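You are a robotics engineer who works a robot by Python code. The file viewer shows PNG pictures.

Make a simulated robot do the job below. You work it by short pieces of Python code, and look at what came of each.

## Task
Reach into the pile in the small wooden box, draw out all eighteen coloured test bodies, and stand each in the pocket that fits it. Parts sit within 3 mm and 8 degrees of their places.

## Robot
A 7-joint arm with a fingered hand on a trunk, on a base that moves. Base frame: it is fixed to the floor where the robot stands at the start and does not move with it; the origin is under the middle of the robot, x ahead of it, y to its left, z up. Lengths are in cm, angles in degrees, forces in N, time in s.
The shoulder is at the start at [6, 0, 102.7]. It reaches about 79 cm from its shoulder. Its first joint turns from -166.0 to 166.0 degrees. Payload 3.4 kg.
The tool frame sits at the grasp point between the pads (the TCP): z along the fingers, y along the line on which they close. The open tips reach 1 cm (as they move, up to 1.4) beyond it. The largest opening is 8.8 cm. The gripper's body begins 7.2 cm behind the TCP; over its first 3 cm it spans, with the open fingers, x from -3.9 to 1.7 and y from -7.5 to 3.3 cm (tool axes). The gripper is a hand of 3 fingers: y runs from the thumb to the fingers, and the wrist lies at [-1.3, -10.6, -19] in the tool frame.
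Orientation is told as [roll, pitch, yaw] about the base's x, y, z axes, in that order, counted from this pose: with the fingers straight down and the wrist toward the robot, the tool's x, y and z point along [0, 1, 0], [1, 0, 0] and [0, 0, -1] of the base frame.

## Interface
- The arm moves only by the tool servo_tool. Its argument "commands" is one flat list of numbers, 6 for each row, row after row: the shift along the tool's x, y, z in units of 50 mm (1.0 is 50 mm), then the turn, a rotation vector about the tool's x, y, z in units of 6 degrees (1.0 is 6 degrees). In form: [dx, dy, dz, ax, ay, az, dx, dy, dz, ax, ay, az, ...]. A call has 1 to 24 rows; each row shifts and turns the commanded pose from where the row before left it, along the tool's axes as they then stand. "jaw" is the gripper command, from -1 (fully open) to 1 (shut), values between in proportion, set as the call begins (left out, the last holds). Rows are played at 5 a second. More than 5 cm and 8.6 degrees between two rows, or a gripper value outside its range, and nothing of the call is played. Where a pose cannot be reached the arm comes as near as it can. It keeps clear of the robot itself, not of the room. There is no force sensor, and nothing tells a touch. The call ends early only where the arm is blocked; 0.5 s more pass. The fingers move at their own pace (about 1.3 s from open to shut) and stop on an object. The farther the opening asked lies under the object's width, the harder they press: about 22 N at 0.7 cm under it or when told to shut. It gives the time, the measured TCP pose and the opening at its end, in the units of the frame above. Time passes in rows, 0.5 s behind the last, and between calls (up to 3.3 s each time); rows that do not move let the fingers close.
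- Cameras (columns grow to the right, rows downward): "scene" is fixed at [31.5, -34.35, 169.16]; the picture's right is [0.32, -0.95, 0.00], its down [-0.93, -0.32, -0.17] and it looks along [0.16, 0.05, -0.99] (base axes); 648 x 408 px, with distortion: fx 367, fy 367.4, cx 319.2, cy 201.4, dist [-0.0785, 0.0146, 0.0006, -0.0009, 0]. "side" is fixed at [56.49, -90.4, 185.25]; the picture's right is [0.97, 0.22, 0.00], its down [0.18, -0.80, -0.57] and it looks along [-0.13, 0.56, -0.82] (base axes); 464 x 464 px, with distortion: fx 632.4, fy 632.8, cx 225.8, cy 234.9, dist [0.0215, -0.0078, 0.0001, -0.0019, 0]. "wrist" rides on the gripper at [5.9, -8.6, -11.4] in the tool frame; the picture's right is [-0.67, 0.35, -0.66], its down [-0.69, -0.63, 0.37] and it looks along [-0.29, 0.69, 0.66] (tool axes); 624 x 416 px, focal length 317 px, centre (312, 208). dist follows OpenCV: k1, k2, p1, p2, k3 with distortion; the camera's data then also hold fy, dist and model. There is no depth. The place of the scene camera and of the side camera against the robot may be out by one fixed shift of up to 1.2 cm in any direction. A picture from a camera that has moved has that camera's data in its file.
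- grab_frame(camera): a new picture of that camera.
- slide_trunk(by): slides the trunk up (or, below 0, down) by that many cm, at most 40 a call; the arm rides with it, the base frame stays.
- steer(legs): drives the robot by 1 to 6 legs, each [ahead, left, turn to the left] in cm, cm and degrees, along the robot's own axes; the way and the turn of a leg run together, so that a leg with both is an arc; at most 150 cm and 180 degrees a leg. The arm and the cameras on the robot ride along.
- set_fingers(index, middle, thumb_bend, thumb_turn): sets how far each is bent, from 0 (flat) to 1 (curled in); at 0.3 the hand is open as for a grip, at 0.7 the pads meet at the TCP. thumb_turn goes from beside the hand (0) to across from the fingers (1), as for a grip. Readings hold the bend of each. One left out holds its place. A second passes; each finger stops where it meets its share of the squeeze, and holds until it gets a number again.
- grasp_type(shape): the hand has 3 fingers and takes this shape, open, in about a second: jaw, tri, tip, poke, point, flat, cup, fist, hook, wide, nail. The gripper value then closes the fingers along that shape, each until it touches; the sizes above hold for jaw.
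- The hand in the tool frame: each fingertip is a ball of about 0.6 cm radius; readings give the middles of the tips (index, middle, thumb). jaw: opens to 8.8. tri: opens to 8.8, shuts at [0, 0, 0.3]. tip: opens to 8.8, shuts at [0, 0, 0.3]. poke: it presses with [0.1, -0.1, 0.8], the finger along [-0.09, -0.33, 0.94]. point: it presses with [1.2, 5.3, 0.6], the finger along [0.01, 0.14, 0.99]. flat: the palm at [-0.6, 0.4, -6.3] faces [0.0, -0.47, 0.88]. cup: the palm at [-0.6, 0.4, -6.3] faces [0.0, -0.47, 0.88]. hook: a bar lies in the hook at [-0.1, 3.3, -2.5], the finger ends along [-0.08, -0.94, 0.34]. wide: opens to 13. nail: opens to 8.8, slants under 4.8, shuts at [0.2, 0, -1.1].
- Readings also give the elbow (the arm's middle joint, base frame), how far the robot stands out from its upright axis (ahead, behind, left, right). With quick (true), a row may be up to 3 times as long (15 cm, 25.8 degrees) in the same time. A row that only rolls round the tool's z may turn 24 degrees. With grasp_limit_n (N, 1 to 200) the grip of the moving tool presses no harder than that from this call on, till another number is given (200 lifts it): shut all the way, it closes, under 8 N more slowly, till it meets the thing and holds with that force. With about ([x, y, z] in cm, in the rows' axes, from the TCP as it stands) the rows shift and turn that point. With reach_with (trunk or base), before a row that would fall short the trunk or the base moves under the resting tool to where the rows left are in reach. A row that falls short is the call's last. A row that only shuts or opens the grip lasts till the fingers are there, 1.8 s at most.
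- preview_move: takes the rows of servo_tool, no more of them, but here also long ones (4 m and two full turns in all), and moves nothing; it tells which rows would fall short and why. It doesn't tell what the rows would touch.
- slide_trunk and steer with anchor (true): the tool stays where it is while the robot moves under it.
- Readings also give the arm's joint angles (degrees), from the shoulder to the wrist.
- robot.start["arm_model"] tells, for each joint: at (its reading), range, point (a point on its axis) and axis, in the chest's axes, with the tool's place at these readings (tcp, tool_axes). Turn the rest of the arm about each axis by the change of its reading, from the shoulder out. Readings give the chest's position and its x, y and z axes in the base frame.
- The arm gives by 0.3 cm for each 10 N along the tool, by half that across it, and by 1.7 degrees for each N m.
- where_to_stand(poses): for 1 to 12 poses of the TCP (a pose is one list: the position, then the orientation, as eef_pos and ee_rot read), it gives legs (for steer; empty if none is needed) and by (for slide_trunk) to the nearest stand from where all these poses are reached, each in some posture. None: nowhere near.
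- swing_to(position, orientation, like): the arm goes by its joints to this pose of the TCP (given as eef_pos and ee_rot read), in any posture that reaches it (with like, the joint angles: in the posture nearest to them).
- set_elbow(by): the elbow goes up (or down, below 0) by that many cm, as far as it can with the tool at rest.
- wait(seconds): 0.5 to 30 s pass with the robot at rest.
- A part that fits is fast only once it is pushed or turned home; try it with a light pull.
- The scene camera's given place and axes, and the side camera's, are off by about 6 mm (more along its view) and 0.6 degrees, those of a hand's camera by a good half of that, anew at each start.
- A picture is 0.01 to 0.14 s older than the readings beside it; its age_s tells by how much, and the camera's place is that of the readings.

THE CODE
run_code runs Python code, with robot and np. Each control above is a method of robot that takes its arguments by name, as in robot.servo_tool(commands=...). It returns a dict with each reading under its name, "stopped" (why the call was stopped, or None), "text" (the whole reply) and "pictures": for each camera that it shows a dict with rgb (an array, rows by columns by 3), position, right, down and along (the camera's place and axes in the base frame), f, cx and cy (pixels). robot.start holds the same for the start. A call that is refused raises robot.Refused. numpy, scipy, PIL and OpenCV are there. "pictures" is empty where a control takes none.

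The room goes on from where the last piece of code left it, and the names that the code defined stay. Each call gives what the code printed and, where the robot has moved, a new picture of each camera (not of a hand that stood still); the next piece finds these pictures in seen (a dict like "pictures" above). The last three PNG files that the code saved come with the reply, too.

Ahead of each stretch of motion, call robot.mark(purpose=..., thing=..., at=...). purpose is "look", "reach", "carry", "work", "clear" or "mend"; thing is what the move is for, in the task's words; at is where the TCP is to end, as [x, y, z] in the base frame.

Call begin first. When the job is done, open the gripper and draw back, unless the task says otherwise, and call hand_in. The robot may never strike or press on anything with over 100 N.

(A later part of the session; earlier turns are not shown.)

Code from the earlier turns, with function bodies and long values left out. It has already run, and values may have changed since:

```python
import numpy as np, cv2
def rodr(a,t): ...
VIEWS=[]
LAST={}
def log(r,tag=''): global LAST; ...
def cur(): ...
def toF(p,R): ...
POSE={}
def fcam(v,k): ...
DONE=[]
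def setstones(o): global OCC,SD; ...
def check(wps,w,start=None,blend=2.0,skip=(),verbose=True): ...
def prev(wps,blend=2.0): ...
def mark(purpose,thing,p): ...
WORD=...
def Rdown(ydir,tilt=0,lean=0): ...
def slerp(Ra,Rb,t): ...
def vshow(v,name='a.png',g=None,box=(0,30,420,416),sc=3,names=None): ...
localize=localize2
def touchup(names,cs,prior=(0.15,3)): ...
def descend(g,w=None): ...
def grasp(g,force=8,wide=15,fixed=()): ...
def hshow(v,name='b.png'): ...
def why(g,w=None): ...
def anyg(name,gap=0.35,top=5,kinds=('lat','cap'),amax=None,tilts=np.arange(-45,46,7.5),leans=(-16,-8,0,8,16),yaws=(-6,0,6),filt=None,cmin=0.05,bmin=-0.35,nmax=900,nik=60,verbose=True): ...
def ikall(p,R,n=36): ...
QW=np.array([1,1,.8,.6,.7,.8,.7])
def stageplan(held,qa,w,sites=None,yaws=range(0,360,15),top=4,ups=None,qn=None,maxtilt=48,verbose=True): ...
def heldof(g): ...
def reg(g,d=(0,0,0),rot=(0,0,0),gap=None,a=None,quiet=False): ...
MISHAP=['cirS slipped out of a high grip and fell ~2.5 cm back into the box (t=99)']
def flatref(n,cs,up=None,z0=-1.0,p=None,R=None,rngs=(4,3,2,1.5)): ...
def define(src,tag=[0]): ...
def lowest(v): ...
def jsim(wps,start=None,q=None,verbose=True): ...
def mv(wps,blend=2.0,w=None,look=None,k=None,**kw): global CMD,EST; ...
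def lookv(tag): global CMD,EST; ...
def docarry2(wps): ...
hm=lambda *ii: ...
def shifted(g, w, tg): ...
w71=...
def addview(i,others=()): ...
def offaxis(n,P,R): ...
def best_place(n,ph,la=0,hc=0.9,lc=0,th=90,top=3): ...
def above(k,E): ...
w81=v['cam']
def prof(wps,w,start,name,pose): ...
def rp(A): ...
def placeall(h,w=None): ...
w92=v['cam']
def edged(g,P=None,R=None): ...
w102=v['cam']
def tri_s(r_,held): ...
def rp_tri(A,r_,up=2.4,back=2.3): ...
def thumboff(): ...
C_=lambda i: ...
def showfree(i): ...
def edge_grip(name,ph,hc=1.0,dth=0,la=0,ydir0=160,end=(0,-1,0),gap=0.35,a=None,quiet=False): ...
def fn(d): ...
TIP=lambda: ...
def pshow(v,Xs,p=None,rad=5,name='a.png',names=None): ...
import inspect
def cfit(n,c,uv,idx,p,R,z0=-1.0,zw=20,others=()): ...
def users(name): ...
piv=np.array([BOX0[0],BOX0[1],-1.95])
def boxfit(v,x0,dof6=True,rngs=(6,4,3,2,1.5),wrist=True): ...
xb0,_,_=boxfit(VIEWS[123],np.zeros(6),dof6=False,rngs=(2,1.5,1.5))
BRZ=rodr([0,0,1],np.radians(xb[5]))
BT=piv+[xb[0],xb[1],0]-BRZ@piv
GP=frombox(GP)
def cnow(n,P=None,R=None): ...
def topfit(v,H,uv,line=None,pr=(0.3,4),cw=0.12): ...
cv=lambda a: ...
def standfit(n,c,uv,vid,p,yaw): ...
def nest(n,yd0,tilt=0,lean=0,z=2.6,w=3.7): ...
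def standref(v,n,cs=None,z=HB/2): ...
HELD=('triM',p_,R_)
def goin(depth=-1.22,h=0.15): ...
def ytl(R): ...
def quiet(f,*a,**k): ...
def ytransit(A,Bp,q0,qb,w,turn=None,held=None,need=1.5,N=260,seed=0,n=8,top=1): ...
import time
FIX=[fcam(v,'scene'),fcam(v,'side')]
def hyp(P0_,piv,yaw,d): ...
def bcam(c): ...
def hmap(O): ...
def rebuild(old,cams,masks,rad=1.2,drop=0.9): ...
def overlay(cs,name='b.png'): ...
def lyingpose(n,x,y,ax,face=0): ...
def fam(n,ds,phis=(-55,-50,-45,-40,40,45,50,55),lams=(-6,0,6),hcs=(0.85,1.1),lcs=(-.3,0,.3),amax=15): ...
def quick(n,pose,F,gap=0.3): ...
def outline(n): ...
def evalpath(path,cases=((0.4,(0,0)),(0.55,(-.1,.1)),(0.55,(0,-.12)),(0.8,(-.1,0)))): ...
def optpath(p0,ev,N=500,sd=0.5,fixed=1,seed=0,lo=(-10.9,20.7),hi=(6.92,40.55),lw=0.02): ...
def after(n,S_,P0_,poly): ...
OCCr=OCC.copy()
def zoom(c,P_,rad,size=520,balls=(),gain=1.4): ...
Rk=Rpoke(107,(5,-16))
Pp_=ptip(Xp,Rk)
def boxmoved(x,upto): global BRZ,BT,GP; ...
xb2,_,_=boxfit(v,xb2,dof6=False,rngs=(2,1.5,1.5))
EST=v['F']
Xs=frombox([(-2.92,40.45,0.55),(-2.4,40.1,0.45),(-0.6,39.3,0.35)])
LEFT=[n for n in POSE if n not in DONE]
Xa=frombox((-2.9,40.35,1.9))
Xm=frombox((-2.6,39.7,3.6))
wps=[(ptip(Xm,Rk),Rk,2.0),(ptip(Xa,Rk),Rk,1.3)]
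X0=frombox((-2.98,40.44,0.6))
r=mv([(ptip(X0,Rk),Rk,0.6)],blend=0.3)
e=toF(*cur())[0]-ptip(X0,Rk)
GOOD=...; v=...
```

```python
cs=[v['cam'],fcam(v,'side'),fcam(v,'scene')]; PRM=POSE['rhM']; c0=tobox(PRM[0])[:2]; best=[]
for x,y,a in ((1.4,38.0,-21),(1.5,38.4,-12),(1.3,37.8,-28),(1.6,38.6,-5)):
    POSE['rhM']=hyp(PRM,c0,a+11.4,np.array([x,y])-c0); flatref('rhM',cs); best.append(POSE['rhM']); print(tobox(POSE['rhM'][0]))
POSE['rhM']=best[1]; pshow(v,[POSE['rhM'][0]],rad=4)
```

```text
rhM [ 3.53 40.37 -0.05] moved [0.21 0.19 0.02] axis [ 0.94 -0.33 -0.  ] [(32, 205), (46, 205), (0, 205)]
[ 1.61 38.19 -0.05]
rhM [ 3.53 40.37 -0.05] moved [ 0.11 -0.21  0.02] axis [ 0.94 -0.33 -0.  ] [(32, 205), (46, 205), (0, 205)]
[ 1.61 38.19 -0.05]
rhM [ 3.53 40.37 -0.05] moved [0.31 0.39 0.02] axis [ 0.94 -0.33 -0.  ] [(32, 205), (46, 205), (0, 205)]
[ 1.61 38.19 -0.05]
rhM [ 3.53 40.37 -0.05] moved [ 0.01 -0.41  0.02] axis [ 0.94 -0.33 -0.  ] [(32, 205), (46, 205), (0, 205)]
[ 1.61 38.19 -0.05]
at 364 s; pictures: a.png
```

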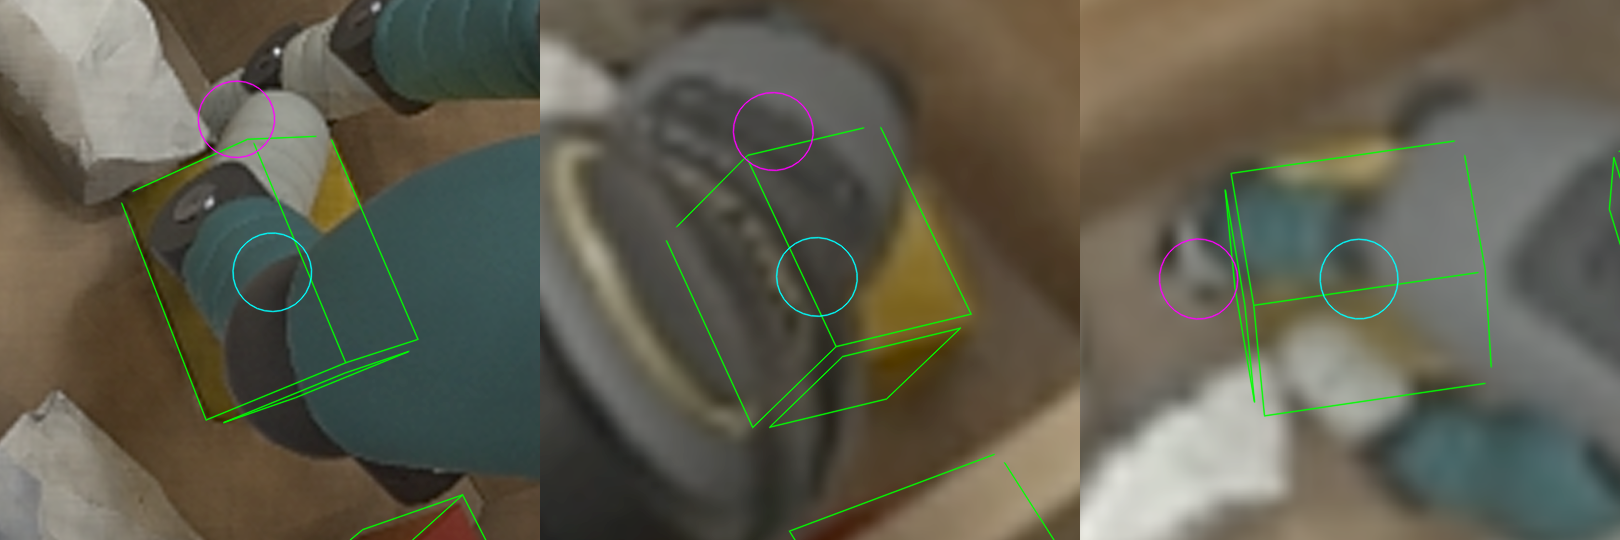

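```python
SHAPE='jaw'; setstones(OCCr)
GA=anyg('rhM',top=6)
```

```text
        for S in sites or SITES:
            for yw in yaws:
                p,Rb=flatpose(*S,h,yw,up); R=Rb@Rh.T; P=p-R@ph
                if supported(name,p,Rb)<0.1 or bodies_sdf(m.V@Rb.T+p,others).min()<1.0: continue
                c,tip=clr(P,R,w+1.0)
                if c<0.2 or tip<-0.25: continue
                A=ikall(P,R)
                if not len(A[0]): continue
                A,_=qstep((qa[None],np.zeros(1)),A)
                for r_ in rc:
                    T=Rb@fix@r_['F']; R2=T@r_['Rb']; P2=T@r_['Pb']+p
                    if ang(R,R2)>135: continue
                    c2,_=clr(P2,R2,r_['w']+0.9)
                    if c2<0.15: continue
                    Bq=ikall(P2,R2)
                    if not len(Bq[0]): continue
                    Bq,ia=qstep(A,Bq,250)
                    for k,Pp,Rp,qs,cq,pc in r_['pl']:
                        Cq,ib=qstep(Bq,(qs,cq+0.7*np.linalg.norm((qs-qn)*QW,axis=1))); i=Cq[1].argmin()
                        cost=Cq[1][i]+r_['q']*200+100*np.clip(0.6-min(c,c2),0,9)+200*np.clip(0.1-tip,0,9)+0.6*(ang(R,R2)+ang(R2,Rp)+ang(Rp,RN))+2*np.linalg.norm(Pp-P2)-2*S[1]
                        out.append(dict(cost=cost,site=S,yaw=yw,up=up,pose=(p,Rb),P=P,R=R,q=A[0][ia[ib[i]]],c=c,tip=tip,re=dict(r_,P=P2,R=R2,T=T,k=k,Pp=Pp,Rp=Rp,pc=pc,qa=Bq[0][ib[i]],qb=Cq[0][i],a=np.array([0,0,1.]),c=c2)))
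rhM cap s1.32 P [ 3.58 40.56  0.55] w3.28 ang [8, 8, 8] 8 clr [0.39 0.36 0.56 0.23] ydir-23 tilt-30 lean7 axis [-0.    0.99  0.14] [-37, 40, 7, 114, 58, -37, 8]
rhM cap s1.30 P [ 3.55 40.35  0.96] w3.23 ang [0, 0, 0] 21 clr [0.42 0.24 0.86 0.22] ydir-19 tilt-22 lean-0 axis [0. 1. 0.] [-37, 37, 3, 109, 80, -24, -20]
rhM cap s1.20 P [ 3.53 40.31  0.95] w3.23 ang [5, 0, 0] 28 clr [0.69 0.28 0.86 0.21] ydir-19 tilt-30 lean-0 axis [0. 1. 0.] [-32, 37, 7, 114, 54, -25, 7]
rhM cap s1.13 P [ 3.5  40.32  0.55] w3.33 ang [10, 7, 10] 14 clr [0.37 0.24 0.67 0.22] ydir-29 tilt-31 lean4 axis [0.1  0.98 0.14] [-38, 40, 6, 112, 66, -35, 5]
rhM cap s1.10 P [ 3.44 40.19  0.68] w3.23 ang [0, 0, 0] 10 clr [ 0.48  0.74 -0.    0.14] ydir161 tilt22 lean0 axis [-0. -1.  0.] [-17, 65, 9, 55, 32, 79, -157]
rhM cap s1.10 P [ 3.36 39.99  0.71] w3.28 ang [6, 6, 6] 8 clr [0.49 0.78 0.07 0.18] ydir155 tilt15 lean2 axis [-0.1  -0.99  0.  ] [-24, 67, -3, 50, 40, 84, -149]
at 364 s; pictures: none, as the robot has not moved
```

```python
t0=time.time()
sites=[(9.5,11.8),(7,12.5),(0,12.5),(0,10.5),(-6.2,9.3),(-6.2,12.8),(-9.5,2.9),(-11,2.9),(9.6,-12.2),(-6.2,-12.5),(0,-12.5)]
SP=[]
for g_ in (GA[0],GA[1]):
    for qa in (g_['qa'],):
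        SP.append(stageplan(heldof(g_),qa,g_['w'],sites=sites,top=6,qn=np.array([-10,45,5,90,-130,-50,60.]))); print(time.time()-t0)
```

```text
630 (-11, 2.9) yaw 120 up -32 c1.1 tip0.26 ydir 116>30>135 G [-224.96, -40.0, 0.0, 0.9, 0.3] ang [13, 13] tip0.28 c0.5 pc0.8 [-3, 55, -30, 91, -151, -97, 34] [35, 52, -17, 107, -116, -90, 68] [29, 35, -9, 118, -137, -75, -36]
672 (0, 12.5) yaw 90 up -32 c1.1 tip0.26 ydir 86>-0>135 G [-224.96, -50.0, 0.0, 0.7, 0.3] ang [13, 13] tip0.26 c0.8 pc0.5 [11, 58, -5, 74, -139, -90, 72] [24, 37, -3, 132, -67, -59, 57] [33, 39, -9, 117, -133, -79, -48]
686 (-11, 2.9) yaw 150 up -32 c1.1 tip0.26 ydir 146>60>135 G [-224.96, -40.0, 0.0, 0.9, 0.3] ang [13, 13] tip0.28 c0.5 pc0.8 [-30, 66, -53, 93, -150, -98, 6] [30, 60, -11, 87, -135, -99, 70] [29, 35, -9, 118, -137, -75, -36]
690 (7, 12.5) yaw 45 up -32 c1.1 tip0.26 ydir 41>-45>135 G [-224.96, -40.0, 0.0, 0.9, 0.3] ang [13, 13] tip0.28 c0.5 pc0.8 [6, 52, -18, 89, -104, -71, 83] [2, 41, 0, 136, 3, -66, 54] [29, 35, -9, 118, -137, -75, -36]
720 (-9.5, 2.9) yaw 150 up -32 c1.1 tip0.26 ydir 146>60>135 G [-224.96, -50.0, 0.0, 0.7, 0.3] ang [13, 13] tip0.26 c0.5 pc0.5 [-28, 67, -52, 88, -149, -100, 7] [29, 54, -12, 92, -132, -93, 64] [33, 39, -9, 117, -133, -79, -48]
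731 (7, 12.5) yaw 60 up -32 c1.1 tip0.26 ydir 56>-30>135 G [-224.96, -50.0, 0.0, 0.7, 0.3] ang [13, 13] tip0.26 c0.7 pc0.5 [8, 59, -15, 74, -115, -80, 84] [7, 36, -1, 134, -14, -53, 48] [33, 39, -9, 117, -133, -79, -48]
16.86339044570923
647 (-11, 2.9) yaw 120 up -32 c1.8 tip0.64 ydir 120>30>135 G [-224.96, -40.0, 0.0, 0.9, 0.3] ang [13, 13] tip0.28 c0.5 pc0.8 [-10, 47, -35, 100, -150, -87, 28] [35, 52, -17, 107, -116, -90, 68] [29, 35, -9, 118, -137, -75, -36]
683 (0, 12.5) yaw 90 up -32 c1.9 tip0.66 ydir 90>-0>135 G [-224.96, -50.0, 0.0, 0.7, 0.3] ang [13, 13] tip0.26 c0.8 pc0.5 [6, 51, -7, 82, -142, -81, 68] [24, 37, -3, 132, -67, -59, 57] [33, 39, -9, 117, -133, -79, -48]
695 (0, 12.5) yaw 135 up -32 c1.9 tip0.64 ydir 135>45>135 G [-224.96, -40.0, 0.0, 0.9, 0.3] ang [13, 13] tip0.28 c0.4 pc0.8 [-12, 62, -22, 65, -152, -100, 41] [23, 60, -3, 85, -117, -86, 85] [29, 35, -9, 118, -137, -75, -36]
703 (-11, 2.9) yaw 150 up -32 c1.9 tip0.66 ydir 150>60>135 G [-224.96, -40.0, 0.0, 0.9, 0.3] ang [13, 13] tip0.28 c0.5 pc0.8 [-37, 60, -58, 102, -146, -90, -1] [30, 60, -11, 87, -135, -99, 70] [29, 35, -9, 118, -137, -75, -36]
713 (0, 10.5) yaw 135 up -32 c0.5 tip0.64 ydir 135>45>135 G [-224.96, -40.0, 0.0, 0.9, 0.3] ang [13, 13] tip0.28 c0.4 pc0.8 [-15, 64, -32, 65, -146, -102, 35] [27, 61, -2, 82, -120, -87, 86] [29, 35, -9, 118, -137, -75, -36]
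724 (9.5, 11.8) yaw 75 up -32 c0.9 tip0.64 ydir 75>-15>135 G [-224.96, -40.0, 0.0, 0.9, 0.3] ang [13, 13] tip0.28 c0.5 pc0.8 [7, 68, -13, 50, -130, -88, 86] [22, 46, 1, 118, -53, -58, 67] [29, 35, -9, 118, -137, -75, -36]
18.628745794296265
at 364 s; pictures: none, as the robot has not moved
```

```python
GO=gopt(GA[4])+gopt(GA[5]); 
for h in GO[::3]: why(h)
g=GO[0]; qs,cq=ikall(g['P'],g['R'],72); q=np.array(LAST['joint angles']); g['qa']=qs[np.argmin(cq+0.4*np.linalg.norm((qs-q)*QW,axis=1))]; print(g['qa'].round())
SP=stageplan(heldof(g),g['qa'],g['w'],sites=sites,top=8,qn=np.array([-10,45,5,90,-130,-50,60.]))
```

```text
(0.35, 0.35) rhM cap s1.43 P [ 3.44 40.2   0.73] w3.23 ang [1, 1, 1] 17 clr [0.57 0.78 0.04 0.17] ydir160 tilt14 lean-1 axis [ 0.   -1.    0.02] [-21, 69, 6, 46, 28, 85, -148]
(0.35, 0.35) rhM cap s1.39 P [ 3.48 40.31  0.72] w3.23 ang [2, 2, 2] 15 clr [0.61 0.76 0.02 0.17] ydir162 tilt15 lean-2 axis [ 0.03 -1.    0.02] [-21, 69, 6, 46, 28, 85, -150]
(0.35, 0.35) rhM cap s1.39 P [ 3.43 40.2   0.76] w3.23 ang [2, 2, 2] 18 clr [0.6  0.8  0.02 0.18] ydir160 tilt15 lean-2 axis [ 0.01 -1.    0.03] [-25, 68, -5, 48, 38, 86, -152]
(0.35, 0.35) rhM cap s1.41 P [ 3.44 40.23  0.78] w3.24 ang [2, 2, 2] 19 clr [0.42 0.8  0.05 0.19] ydir159 tilt13 lean-1 axis [-0.01 -1.    0.03] [-21, 69, 6, 46, 28, 85, -146]
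(0.35, 0.35) rhM cap s1.40 P [ 3.43 40.2   0.74] w3.24 ang [2, 2, 2] 14 clr [0.4  0.81 0.01 0.17] ydir159 tilt13 lean-2 axis [-0.02 -1.    0.03] [-21, 69, 6, 46, 28, 84, -146]
(0.35, 0.35) rhM cap s1.40 P [ 3.49 40.35  0.79] w3.23 ang [0, 0, 0] 27 clr [0.52 0.76 0.1  0.18] ydir161 tilt16 lean-0 axis [ 0.   -1.    0.01] [-25, 69, -5, 46, 39, 87, -152]
   static 0.57 back 0.0 sphere 12 [-0.47 41.98  3.68];   bodies 0.78 back 0.0 sphere 20 [ 5.92 39.17  1.3 ];   self 0.14 back 0.0 sphere 2 [ 5.88 39.38  0.5 ];   stones 0.04 back 0.0 sphere 6 [-0.32 40.57  1.69]; a [-0.1  -0.23  0.97]
   static 0.42 back 0.0 sphere 12 [-0.42 42.12  3.7 ];   bodies 0.80 back 0.0 sphere 20 [ 5.91 39.15  1.35];   self 0.13 back 0.0 sphere 2 [ 5.87 39.35  0.55];   stones 0.05 back 0.0 sphere 6 [-0.3  40.68  1.74]; a [-0.1  -0.21  0.97]
[ -23.   69.    0.   46. -147.  -86.   30.]
781 (-11, 2.9) yaw 270 up -32 c1.4 tip0.57 ydir 90>180>135 G [-224.96, -50.0, 0.0, 0.7, 0.3] ang [13, 13] tip0.26 c0.3 pc0.5 [-22, 42, -63, 132, -105, -80, -6] [-58, 84, -67, 98, -151, -94, -16] [8, 47, -36, 117, -120, -92, -57]
793 (-11, 2.9) yaw 255 up -32 c1.4 tip0.57 ydir 75>165>135 G [-224.96, -50.0, 0.0, 0.7, 0.3] ang [13, 13] tip0.26 c0.8 pc0.5 [-27, 42, -68, 138, -95, -78, 0] [-44, 78, -60, 90, -154, -101, -4] [19, 42, -24, 117, -126, -85, -53]
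832 (7, 12.5) yaw 60 up -32 c1.4 tip0.57 ydir -120>-30>135 G [-224.96, -50.0, 0.0, 0.7, 0.3] ang [13, 13] tip0.26 c0.7 pc0.5 [-32, 77, -57, 52, -151, -99, -73] [7, 36, -1, 134, -14, -53, 48] [33, 39, -9, 117, -133, -79, -48]
832 (0, 12.5) yaw 90 up -32 c0.9 tip0.57 ydir -90>-0>135 G [-224.96, -50.0, 0.0, 0.7, 0.3] ang [13, 13] tip0.26 c0.8 pc0.5 [3, 44, 22, 95, 134, -78, -52] [24, 37, -3, 132, -67, -59, 57] [33, 39, -9, 117, -133, -79, -48]
835 (0, 12.5) yaw 135 up -32 c1.4 tip0.57 ydir -45>45>135 G [-224.96, -40.0, 0.0, 0.9, 0.3] ang [13, 13] tip0.28 c0.4 pc0.8 [-5, 29, 14, 118, 115, -50, -70] [23, 60, -3, 85, -117, -86, 85] [29, 35, -9, 118, -137, -75, -36]
837 (7, 12.5) yaw 45 up -32 c1.2 tip0.57 ydir -135>-45>135 G [-224.96, -40.0, 0.0, 0.9, 0.3] ang [13, 13] tip0.28 c0.5 pc0.8 [-23, 76, -45, 44, -155, -105, -57] [2, 41, 0, 136, 3, -66, 54] [29, 35, -9, 118, -137, -75, -36]
853 (7, 12.5) yaw 120 up -32 c1.3 tip0.57 ydir -60>30>135 G [-224.96, -40.0, 0.0, 0.9, 0.3] ang [13, 13] tip0.28 c0.5 pc0.8 [10, 49, 34, 90, 111, -73, -70] [23, 62, -3, 80, -105, -78, 92] [29, 35, -9, 118, -137, -75, -36]
855 (0, 12.5) yaw 150 up -32 c1.4 tip0.57 ydir -30>60>135 G [-224.96, -50.0, 0.0, 0.7, 0.3] ang [13, 13] tip0.26 c0.7 pc0.5 [0, 26, 18, 124, 102, -43, -72] [20, 59, -3, 81, -125, -86, 80] [33, 39, -9, 117, -133, -79, -48]
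at 364 s; pictures: none, as the robot has not moved
```

```python
GO=gopt(GA[0]); g=GO[0]; why(g); qs,cq=ikall(g['P'],g['R'],72); g['qa']=qs[np.argmin(cq+0.4*np.linalg.norm((qs-np.array([-37,40,7,114,58,-37,8]))*QW,axis=1))]; print(g['qa'].round())
SP=stageplan(heldof(g),g['qa'],g['w'],sites=sites+[(-10.3,2.9),(-6.2,11)],top=4,qn=np.array([-10,45,5,90,-130,-50,60.]))
W=g['w']+2*g['gap']; pre=g['P']+g['a']*4.0; tp=pre+g['a']*2.0
Pc=np.array([1.5,35.5,10.6]); Rc=Rdown(50,24,-4)
SHAPE='poke'; Pb=EST[0]+[-0.25,0.05,1.0]; w1=[(Pb,EST[1],1.2),(EST[0]+[-0.6,-0.3,4.5],slerp(EST[1],Rc,0.12),3.0),(EST[0]+[-1.5,-0.8,8.5],slerp(EST[1],Rc,0.5)),(Pc,Rc)]; check(w1,0); _,Q1=jsim(w1)
SHAPE='jaw'; mid=ytransit((Pc,Rc),(tp,g['R']),Q1[-1],g['qa'],W+1.5,turn=-1,n=5,need=1.2); w2=mid+[(pre,g['R'],2.5)]; check(w2,(8.8,W),start=(Pc,Rc)); check(w2,W,start=(Pc,Rc)); jsim(w2,(Pc,Rc),Q1[-1]); SHAPE='poke'
for yy in (9.8,-8): print(Pc+Rc@np.array([0,yy,-0.5]))
```

```text
(0.18, 0.5) rhM cap s1.50 P [ 3.53 40.28  0.77] w3.23 ang [1, 1, 1] 19 clr [0.52 0.19 0.75 0.16] ydir-19 tilt-27 lean-1 axis [ 0.    1.   -0.01] [-34, 37, 5, 112, 65, -23, -5]
(0.35, 0.35) rhM cap s1.49 P [ 3.57 40.49  0.53] w3.25 ang [5, 5, 5] 13 clr [0.47 0.2  0.67 0.24] ydir-22 tilt-31 lean5 axis [-0.01  1.    0.09] [-35, 39, 7, 114, 54, -33, 9]
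(0.35, 0.35) rhM cap s1.48 P [ 3.58 40.52  0.53] w3.25 ang [5, 5, 5] 13 clr [0.46 0.2  0.69 0.24] ydir-21 tilt-30 lean5 axis [-0.02  1.    0.09] [-35, 39, 7, 114, 55, -33, 7]
   static 0.52 back 0.0 sphere 1 [ 5.76 38.78  0.1 ];   bodies 0.07 back 0.0 sphere 3 [ 6.94 39.41  1.47];   self 0.14 back 0.0 sphere 2 [ 1.14 41.27  0.57];   stones 0.73 back 0.0 sphere 2 [ 1.14 41.27  0.57]; a [-0.14 -0.43  0.89]
[-34.  37.   5. 112.  65. -23.  -5.]
650 (-11, 2.9) yaw 120 up -32 c1.5 tip0.37 ydir 120>30>135 G [-224.96, -40.0, 0.0, 0.9, 0.3] ang [13, 13] tip0.28 c0.5 pc0.8 [-18, 54, -45, 98, -144, -92, 26] [35, 52, -17, 107, -116, -90, 68] [29, 35, -9, 118, -137, -75, -36]
678 (0, 12.5) yaw 90 up -32 c1.7 tip0.40 ydir 90>-0>135 G [-224.96, -50.0, 0.0, 0.7, 0.3] ang [13, 13] tip0.26 c0.8 pc0.5 [6, 54, -7, 77, -143, -85, 72] [24, 37, -3, 132, -67, -59, 57] [33, 39, -9, 117, -133, -79, -48]
697 (-11, 2.9) yaw 150 up -32 c1.6 tip0.39 ydir 150>60>135 G [-224.96, -40.0, 0.0, 0.9, 0.3] ang [13, 13] tip0.28 c0.5 pc0.8 [-38, 61, -57, 101, -148, -89, 3] [30, 60, -11, 87, -135, -99, 70] [29, 35, -9, 118, -137, -75, -36]
711 (0, 12.5) yaw 135 up -32 c1.7 tip0.37 ydir 135>45>135 G [-224.96, -40.0, 0.0, 0.9, 0.3] ang [13, 13] tip0.28 c0.4 pc0.8 [-13, 65, -23, 61, -153, -103, 44] [23, 60, -3, 85, -117, -86, 85] [29, 35, -9, 118, -137, -75, -36]
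{'static': '0.85@0/50 s0', 'bodies': '0.06@0/50 s0', 'stones': '0.76@0/50 s0'}
jsim step 6 travel [5, 29, 8, 30, 18, 17, 45] end [-8, 27, 7, 106, -116, -41, 105] margin 30 |q6|min 41 arm clr 2.0 elbow [-24.  13.  45.]
ytransit cost 35 [  0.9   0.4  -2.4   0.2   0.4  -5.3 -16.4   0.7] zmax 10.6 [-44.  25.  -8. 119.  76. -15. -14.]
{'static': '2.15@59/60 s4', 'bodies': '3.80@0/60 s68', 'stones': '2.50@59/60 s1'}
{'static': '2.15@59/60 s4', 'bodies': '3.80@0/60 s68', 'stones': '2.50@59/60 s1'}
jsim step 23 travel [65, 31, 49, 46, 183, 35, 103] end [-63, 32, -28, 117, 61, -8, 10] margin 13 |q6|min 7 arm clr 2.0 elbow [-30.  25.  44.]
[ 8.13 42.65 11.68]
[-3.67 29.38 10.55]
at 364 s; pictures: none, as the robot has not moved
```

```python
g=GO[1]; qs,cq=ikall(g['P'],g['R'],72); g['qa']=qs[np.argmin(cq+0.4*np.linalg.norm((qs-np.array([-37,40,7,114,58,-37,8]))*QW,axis=1))]
Rc=Rdown(42,30,-6); Pc=np.array([1.3,35.6,10.6]); w1=[(Pb,EST[1],1.2),(EST[0]+[-0.6,-0.3,4.5],slerp(EST[1],Rc,0.12),3.0),(EST[0]+[-1.5,-0.8,8.5],slerp(EST[1],Rc,0.5)),(Pc,Rc)]; c_=check(w1,0); _,Q1=jsim(w1); print(Pc+Rc@np.array([0,-8,0.5]),Pc+Rc@np.array([-2.4,9.8,0.5]))
assert c_>0
mark('clear',WORD['rhM'],Pc); r=mv(w1,blend=1.2); r=log(robot.grasp_type(shape='jaw')); SHAPE='jaw'; print(r['width'])
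v=lookv('above box'); cs=[v['cam'],C_(149),fcam(v,'side'),fcam(v,'scene')]; flatref('rhM',cs); g=reg(g); vshow(v,'a.png',g=g,names=['rhM','sqS'],box=(0,0,624,416),sc=2)
```

```text
{'static': '0.84@0/60 s0', 'bodies': '0.06@0/60 s0', 'stones': '0.76@0/60 s0'}
jsim step 5 travel [10, 30, 10, 35, 29, 21, 42] end [-2, 26, 13, 111, -106, -37, 103] margin 30 |q6|min 37 arm clr 2.0 elbow [-24.  12.  45.]
[-5.02 30.81  9.45] [10.15 40.42  9.86]
rows 11 t 366.7 at [ 1.41 35.58 10.5 ] err [ 0.11 -0.02 -0.1 ] deg 0.29 w 8.04 q [-6, 26, 7, 111, -104, -39, 102]
8.07
loc n=104/119 F [ 1.28 35.68 10.61] vs reading [ 0.   -0.04  0.06] sd [0.02 0.04 0.02]
view 150 true-est [-0.02  0.08  0.01] true-CMD [-0.02 -0.   -0.  ]
rhM [ 3.58 40.38 -0.05] moved [ 0.05  0.01 -0.  ] axis [ 0.94 -0.34  0.  ] [(130, 205), (25, 205), (155, 205), (64, 205)]
rhM cap s1.39 P [ 3.62 40.5   0.52] w3.25 ang [5, 5, 5] 5 clr [0.46 0.18 0.7  0.23] ydir-22 tilt-31 lean5 axis [-0.01  1.    0.09] [-42, 39, -1, 114, 54, -30, 14]
at 368 s; pictures: scene, wrist, side, a.png
```

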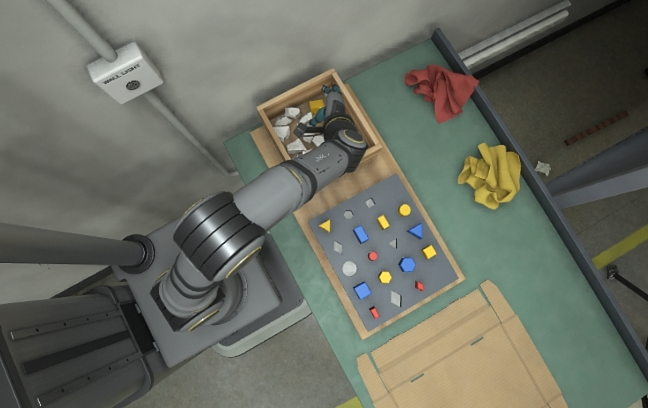

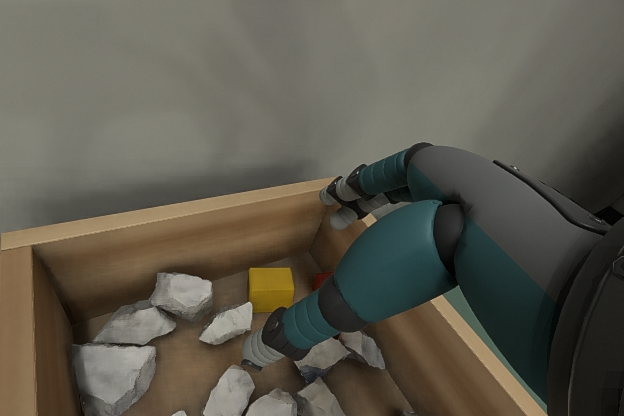

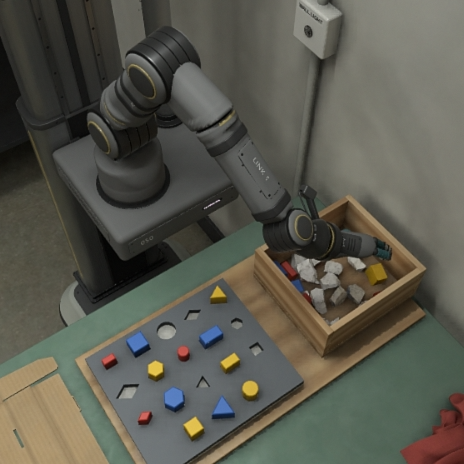

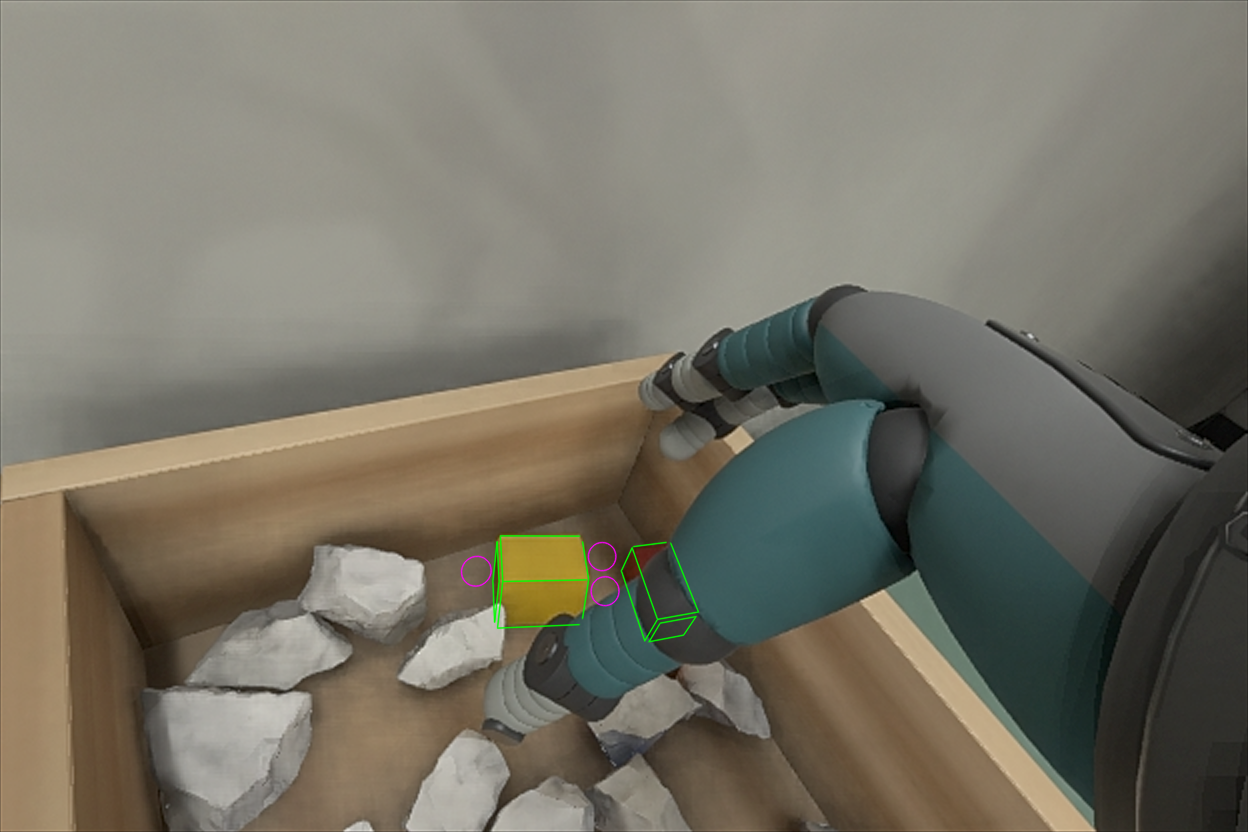

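```python
define(inspect.getsource(ytransit).replace("np.clip(15-np.abs(Q[:,5]).min(),0,99)*","np.clip(20-np.abs(Q[:,5]).min(),0,99)*"))
W=g['w']+2*g['gap']; pre=g['P']+g['a']*3.6; q=np.array(LAST['joint angles']); print(g['a'],ytl(g['R']))
mid=ytransit(EST,(pre,g['R']),q,np.array([-35,36,7,116,54,-28,9]),W+1,turn=-1,n=6,need=1.2); wps=mid[:-1]+[(pre,g['R'],2.5)]; check(wps,(8.8,W)); check(wps,W); print(np.round(jsim(wps)[1]).astype(int).tolist()); prev(wps)
```

```text
[-0.26 -0.45  0.86] [-19.64  30.67  -5.54]
ytransit cost 25 [ -0.1   0.4  -1.    0.   -0.5  10.1 -17.4   0.3] zmax 9.4 [-36.  31.   5. 120.  57. -31.   7.]
{'static': '2.20@39/55 s46', 'bodies': '2.05@54/55 s2', 'stones': '1.51@49/55 s2'}
{'static': '2.20@39/55 s46', 'bodies': '2.05@54/55 s2', 'stones': '1.56@54/55 s2'}
jsim step 17 travel [35, 6, 14, 35, 162, 27, 96] end [-34, 31, 6, 120, 57, -31, 6] margin 15 |q6|min 31 arm clr 2.0 elbow [-25.  21.  44.]
[[-6, 26, 7, 111, -104, -39, 102], [-4, 25, 10, 114, -97, -37, 96], [-3, 26, 11, 119, -80, -37, 83], [-3, 26, 13, 124, -62, -38, 70], [-7, 26, 10, 128, -45, -42, 60], [-10, 27, 11, 131, -29, -45, 51], [-13, 28, 12, 132, -15, -47, 44], [-19, 29, 11, 132, 1, -47, 38], [-25, 29, 10, 130, 16, -43, 32], [-28, 30, 10, 127, 31, -38, 23], [-31, 31, 9, 122, 48, -34, 13], [-34, 31, 6, 120, 57, -31, 6]]
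every row is in reach
at 368 s; pictures: scene, wrist, side
```

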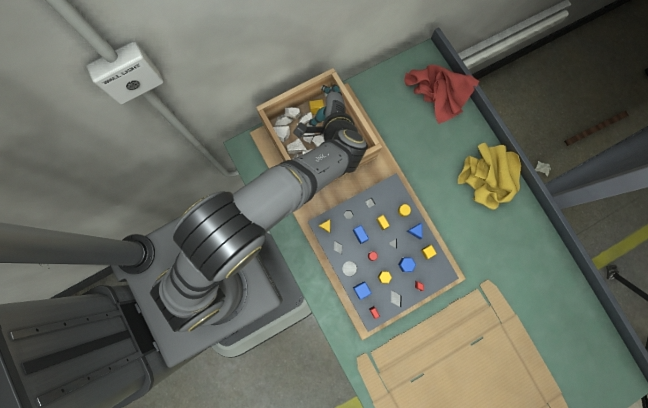

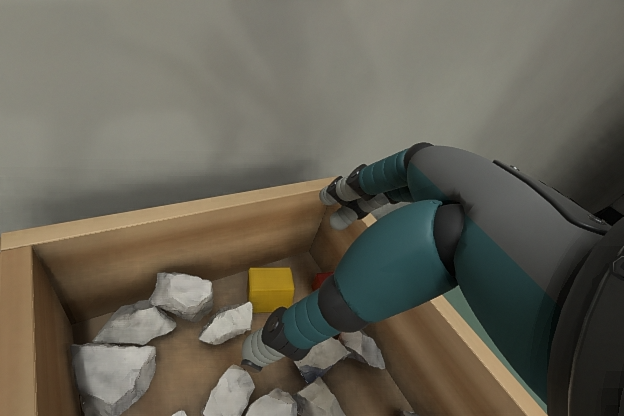

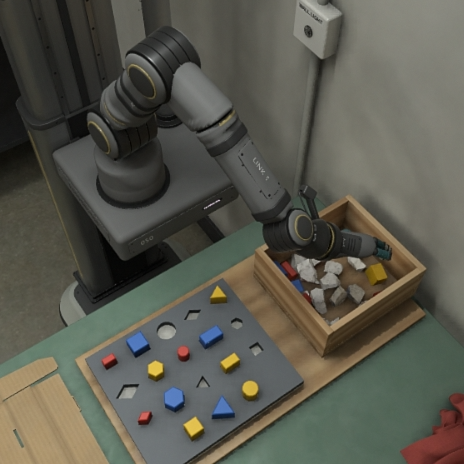

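```python
TARGET='rhM'; mark('reach',WORD['rhM'],g['P']); v=mv(wps,w=W,look='pre rhM',grasp_limit_n=10)
flatref('rhM',[v['cam'],C_(150),fcam(v,'side'),fcam(v,'scene')]); g=reg(g); why(g); vshow(v,'a.png',g=g,names=['rhM','sqS'])
```

```text
rows 11 t 370.5 at [ 2.69 38.89  3.62] err [ 0.01 -0.    0.02] deg 0.09 w 3.91 q [-34, 31, 6, 120, 57, -31, 7]
loc n=89/113 F [ 2.55 39.03  3.68] vs reading [-0.14  0.21 -0.05] sd [0.06 0.01 0.03]
view 151 true-est [-0.13  0.13  0.08] true-CMD [-0.14  0.13  0.08]
rhM [ 3.59 40.4  -0.06] moved [ 0.01  0.01 -0.  ] axis [ 0.94 -0.34 -0.  ] [(131, 207), (129, 205), (78, 205), (25, 205)]
rhM cap s1.37 P [ 3.63 40.51  0.52] w3.25 ang [5, 5, 5] 5 clr [0.46 0.16 0.71 0.23] ydir-22 tilt-31 lean5 axis [-0.01  1.    0.09] [-42, 39, -1, 114, 54, -30, 14]
   static 0.46 back 0.0 sphere 1 [ 5.9  38.91  0.04];   bodies 0.16 back 0.0 sphere 3 [ 6.93 39.44  1.57];   self 0.18 back 0.0 sphere 2 [ 1.28 41.64  0.09];   stones 0.71 back 0.0 sphere 23 [ 0.33 40.59  2.22]; a [-0.26 -0.45  0.86]
at 370 s; pictures: scene, wrist, side, a.png
```

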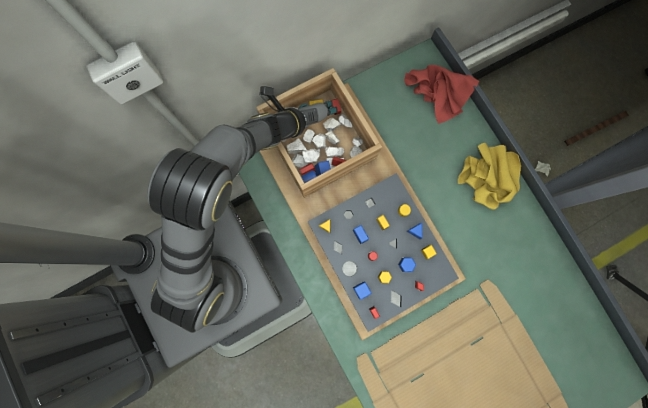

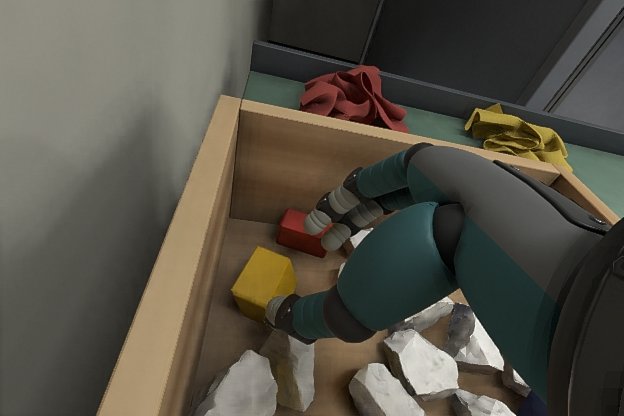

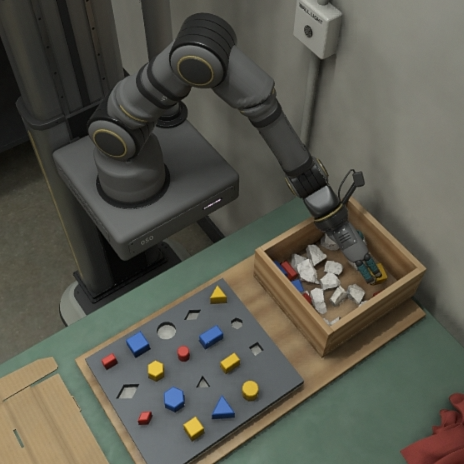

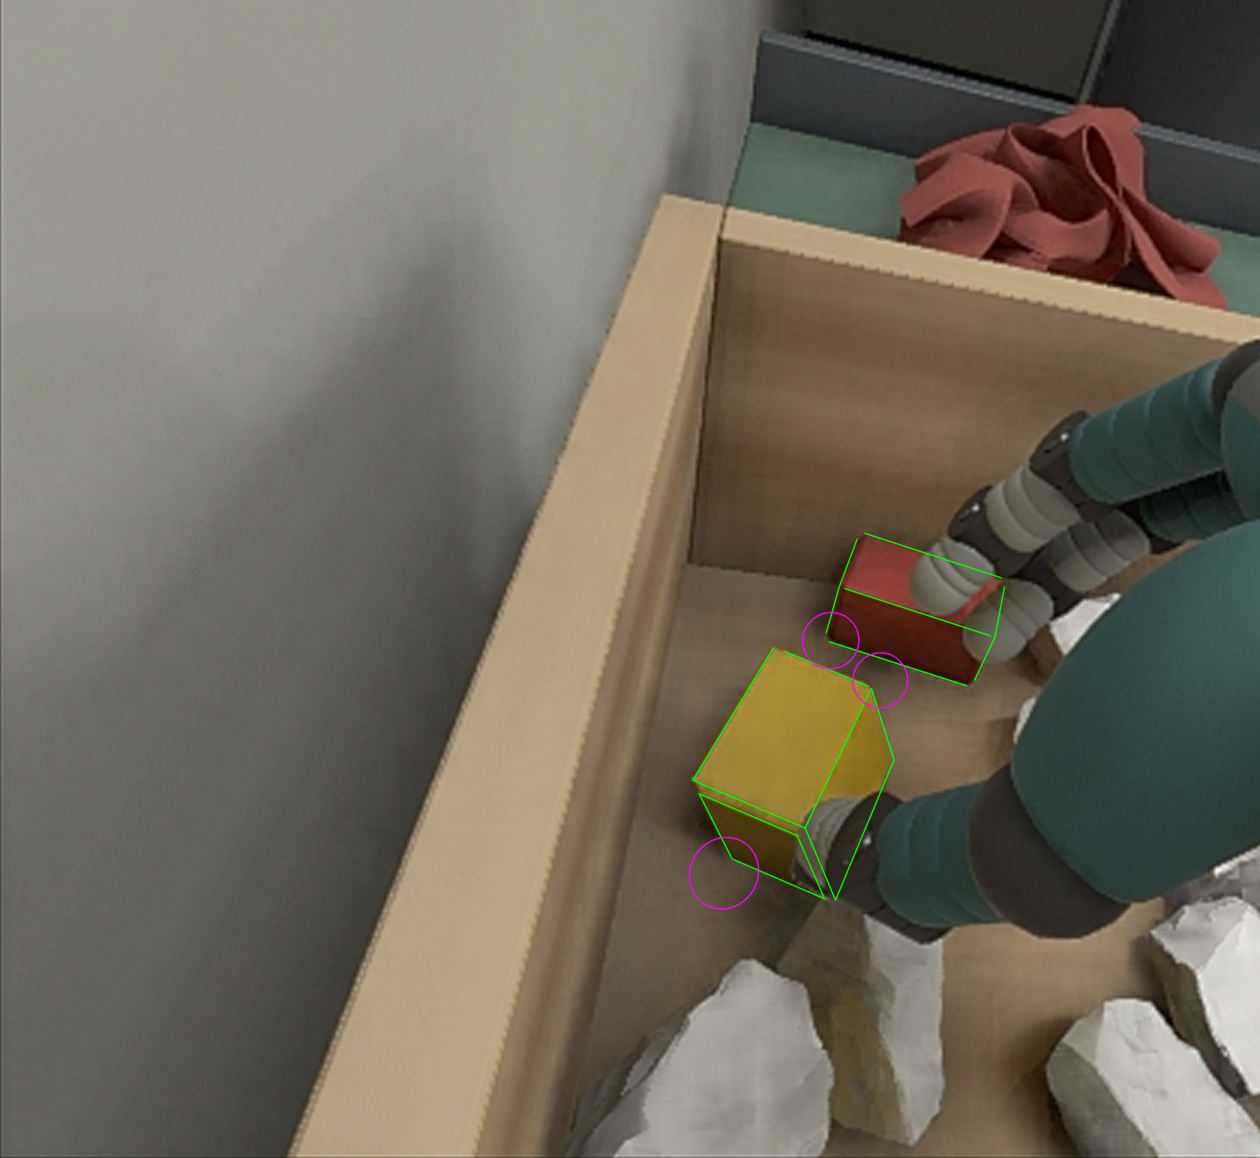

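```python
g['P']=g['P']+[-0.05,0,0.05]; v=descend(g); cnow('rhM')
```

```text
{'static': '0.51@14/15 s1', 'bodies': '0.25@14/15 s3', 'stones': '0.72@14/15 s23'}
rows 3 t 371.5 at [ 3.78 40.23  0.7 ] err [ 0.2  -0.28  0.13] deg 0.21 w 3.91 q [-35, 39, 6, 114, 54, -33, 9]
loc n=82/103 F [ 3.64 40.47  0.76] vs reading [-0.06  0.2  -0.02] sd [0.08 0.01 0.03]
view 152 true-est [-0.14  0.24  0.06] true-CMD [0.01 0.   0.22]
off plan [ 0.08  0.08 -0.17] 0.2 deg
tips [[0.44, 2.49, 0.28], [-0.91, 2.71, 0.3], [0.01, -2.53, 0.29]]
w 3.25 ang [3. 5. 5.] contacts [[5.88, 40.19, 0.96], [5.47, 39.04, 0.25], [1.62, 41.49, 0.33]]
at 372 s; pictures: scene, wrist, side, a.png
```

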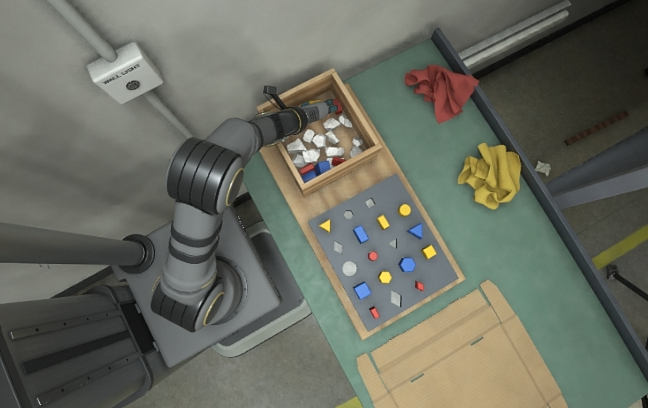

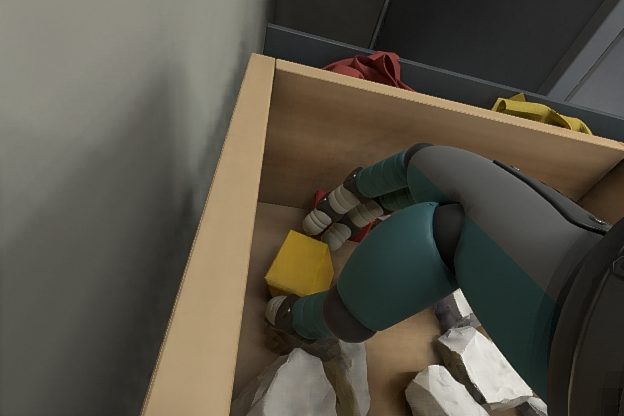

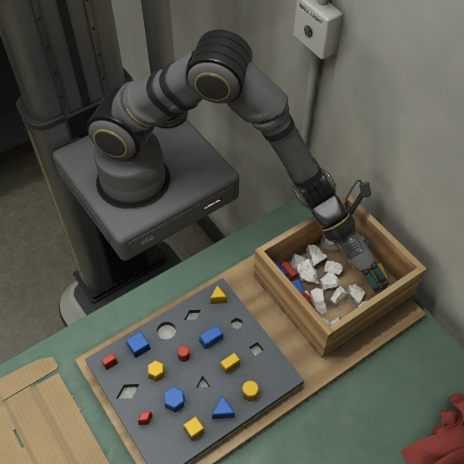

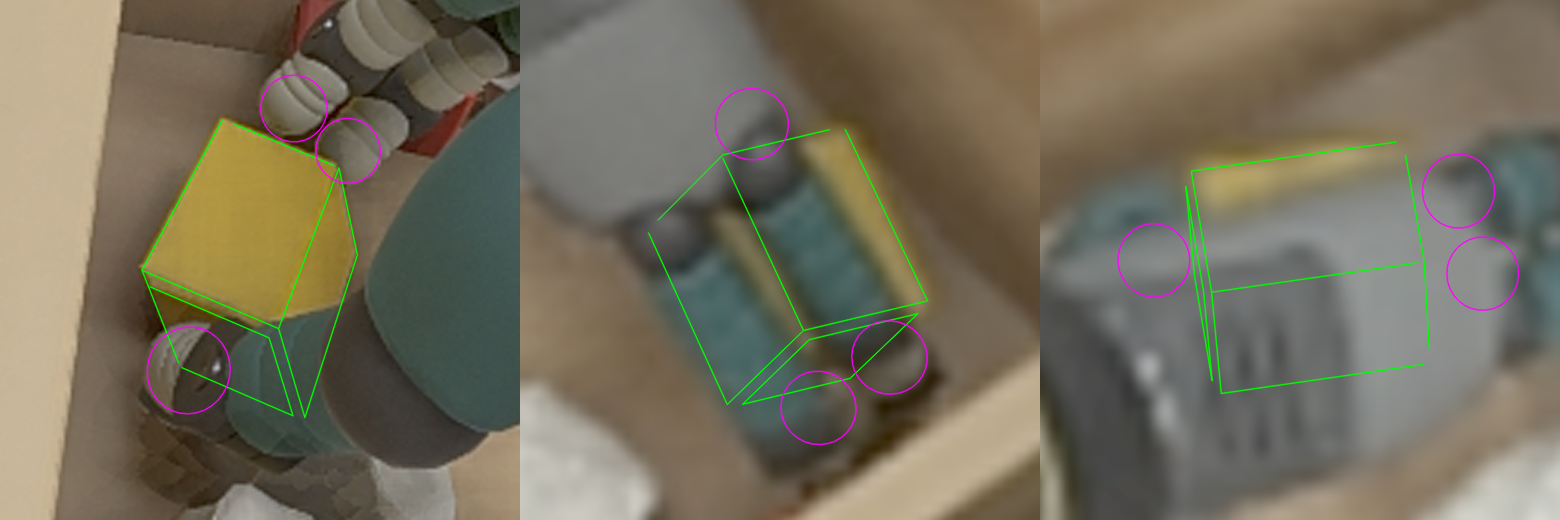

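```python
P_=EST[0]+[-0.08,0,-0.22]; check([(P_,g['R'])],W,skip=['rhM']); mv([(P_,g['R'],0.5)],blend=0.1); v=grasp(g,force=10,wide=5); hshow(v)
SP=stageplan(HELD,np.array(LAST['joint angles']),LAST['width'],sites=[(-11,2.9),(-10.3,2.9),(0,12.5),(-6.2,11),(-6.2,9.3)],yaws=range(60,180,10),top=6,qn=np.array([-10,45,5,90,-130,-50,60.]))
```

```text
{'static': '0.49@9/10 s1', 'bodies': '0.22@9/10 s3', 'stones': '0.67@9/10 s23'}
rows 1 t 372.3 at [ 3.68 40.25  0.29] err [ 0.12 -0.22 -0.25] deg 0.21 w 3.87 q [-35, 39, 7, 114, 54, -33, 10]
grip t 373.4 w 3.13 [[0.49, 2.06, 0.24], [-0.92, 2.21, 0.33], [0.02, -2.19, 0.21]] [0.56, 0.56, 0.55, 1.0]
loc n=89/112 F [ 3.53 40.49  0.37] vs reading [-0.09  0.27 -0.  ] sd [0.08 0.01 0.02]
view 153 true-est [-0.14  0.23  0.08] true-CMD [-0.01  0.02  0.05]
inhand [-0.28  0.11  0.38] shift [-0.01  0.06  0.05] rot [-0.08  0.36  0.23] [(132, 209)] gaps [-0.09 -0.03 -0.11]
tips in body [[0.27, -0.81, 2.28], [0.34, 0.59, 2.34], [-0.05, -0.26, -2.27]] axis in tool [-0.01  1.    0.09] tips [[0.49, 2.06, 0.24], [-0.92, 2.21, 0.33], [0.02, -2.19, 0.21]]
619 (-11, 2.9) yaw 110 up -32 c1.0 tip0.22 ydir 108>20>135 G [-224.96, -40.0, 0.0, 0.9, 0.3] ang [13, 13] tip0.28 c0.5 pc0.8 [-1, 53, -30, 92, -148, -95, 39] [34, 50, -21, 114, -108, -89, 65] [29, 35, -9, 118, -137, -75, -36]
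639 (-11, 2.9) yaw 120 up -32 c1.0 tip0.22 ydir 118>30>135 G [-224.96, -40.0, 0.0, 0.9, 0.3] ang [13, 13] tip0.28 c0.5 pc0.8 [-12, 58, -41, 91, -145, -99, 28] [35, 52, -17, 107, -116, -90, 68] [29, 35, -9, 118, -137, -75, -36]
676 (0, 12.5) yaw 90 up -32 c1.0 tip0.22 ydir 88>-0>135 G [-224.96, -50.0, 0.0, 0.7, 0.3] ang [13, 13] tip0.26 c0.8 pc0.5 [10, 59, -5, 72, -141, -90, 73] [24, 36, -3, 132, -67, -59, 58] [33, 39, -9, 117, -133, -79, -48]
688 (-11, 2.9) yaw 150 up -32 c1.0 tip0.22 ydir 148>60>135 G [-224.96, -40.0, 0.0, 0.9, 0.3] ang [13, 13] tip0.28 c0.5 pc0.8 [-32, 65, -54, 94, -150, -96, 6] [30, 60, -11, 87, -135, -100, 71] [29, 35, -9, 118, -137, -75, -36]
714 (0, 12.5) yaw 80 up -32 c1.0 tip0.22 ydir 78>-10>135 G [-224.96, -50.0, 0.0, 0.7, 0.3] ang [13, 13] tip0.26 c0.8 pc0.5 [12, 55, -5, 80, -136, -84, 76] [19, 34, -5, 139, -51, -60, 53] [33, 39, -9, 117, -133, -79, -48]
734 (-10.3, 2.9) yaw 160 up -32 c1.0 tip0.22 ydir 158>70>135 G [-224.96, -40.0, 0.0, 0.9, 0.3] ang [13, 13] tip0.28 c0.5 pc0.8 [-41, 72, -62, 95, -146, -97, -5] [35, 63, 1, 79, -147, -101, 75] [45, 35, 8, 118, -145, -70, -30]
at 373 s; pictures: scene, wrist, side, a.png, b.png
```

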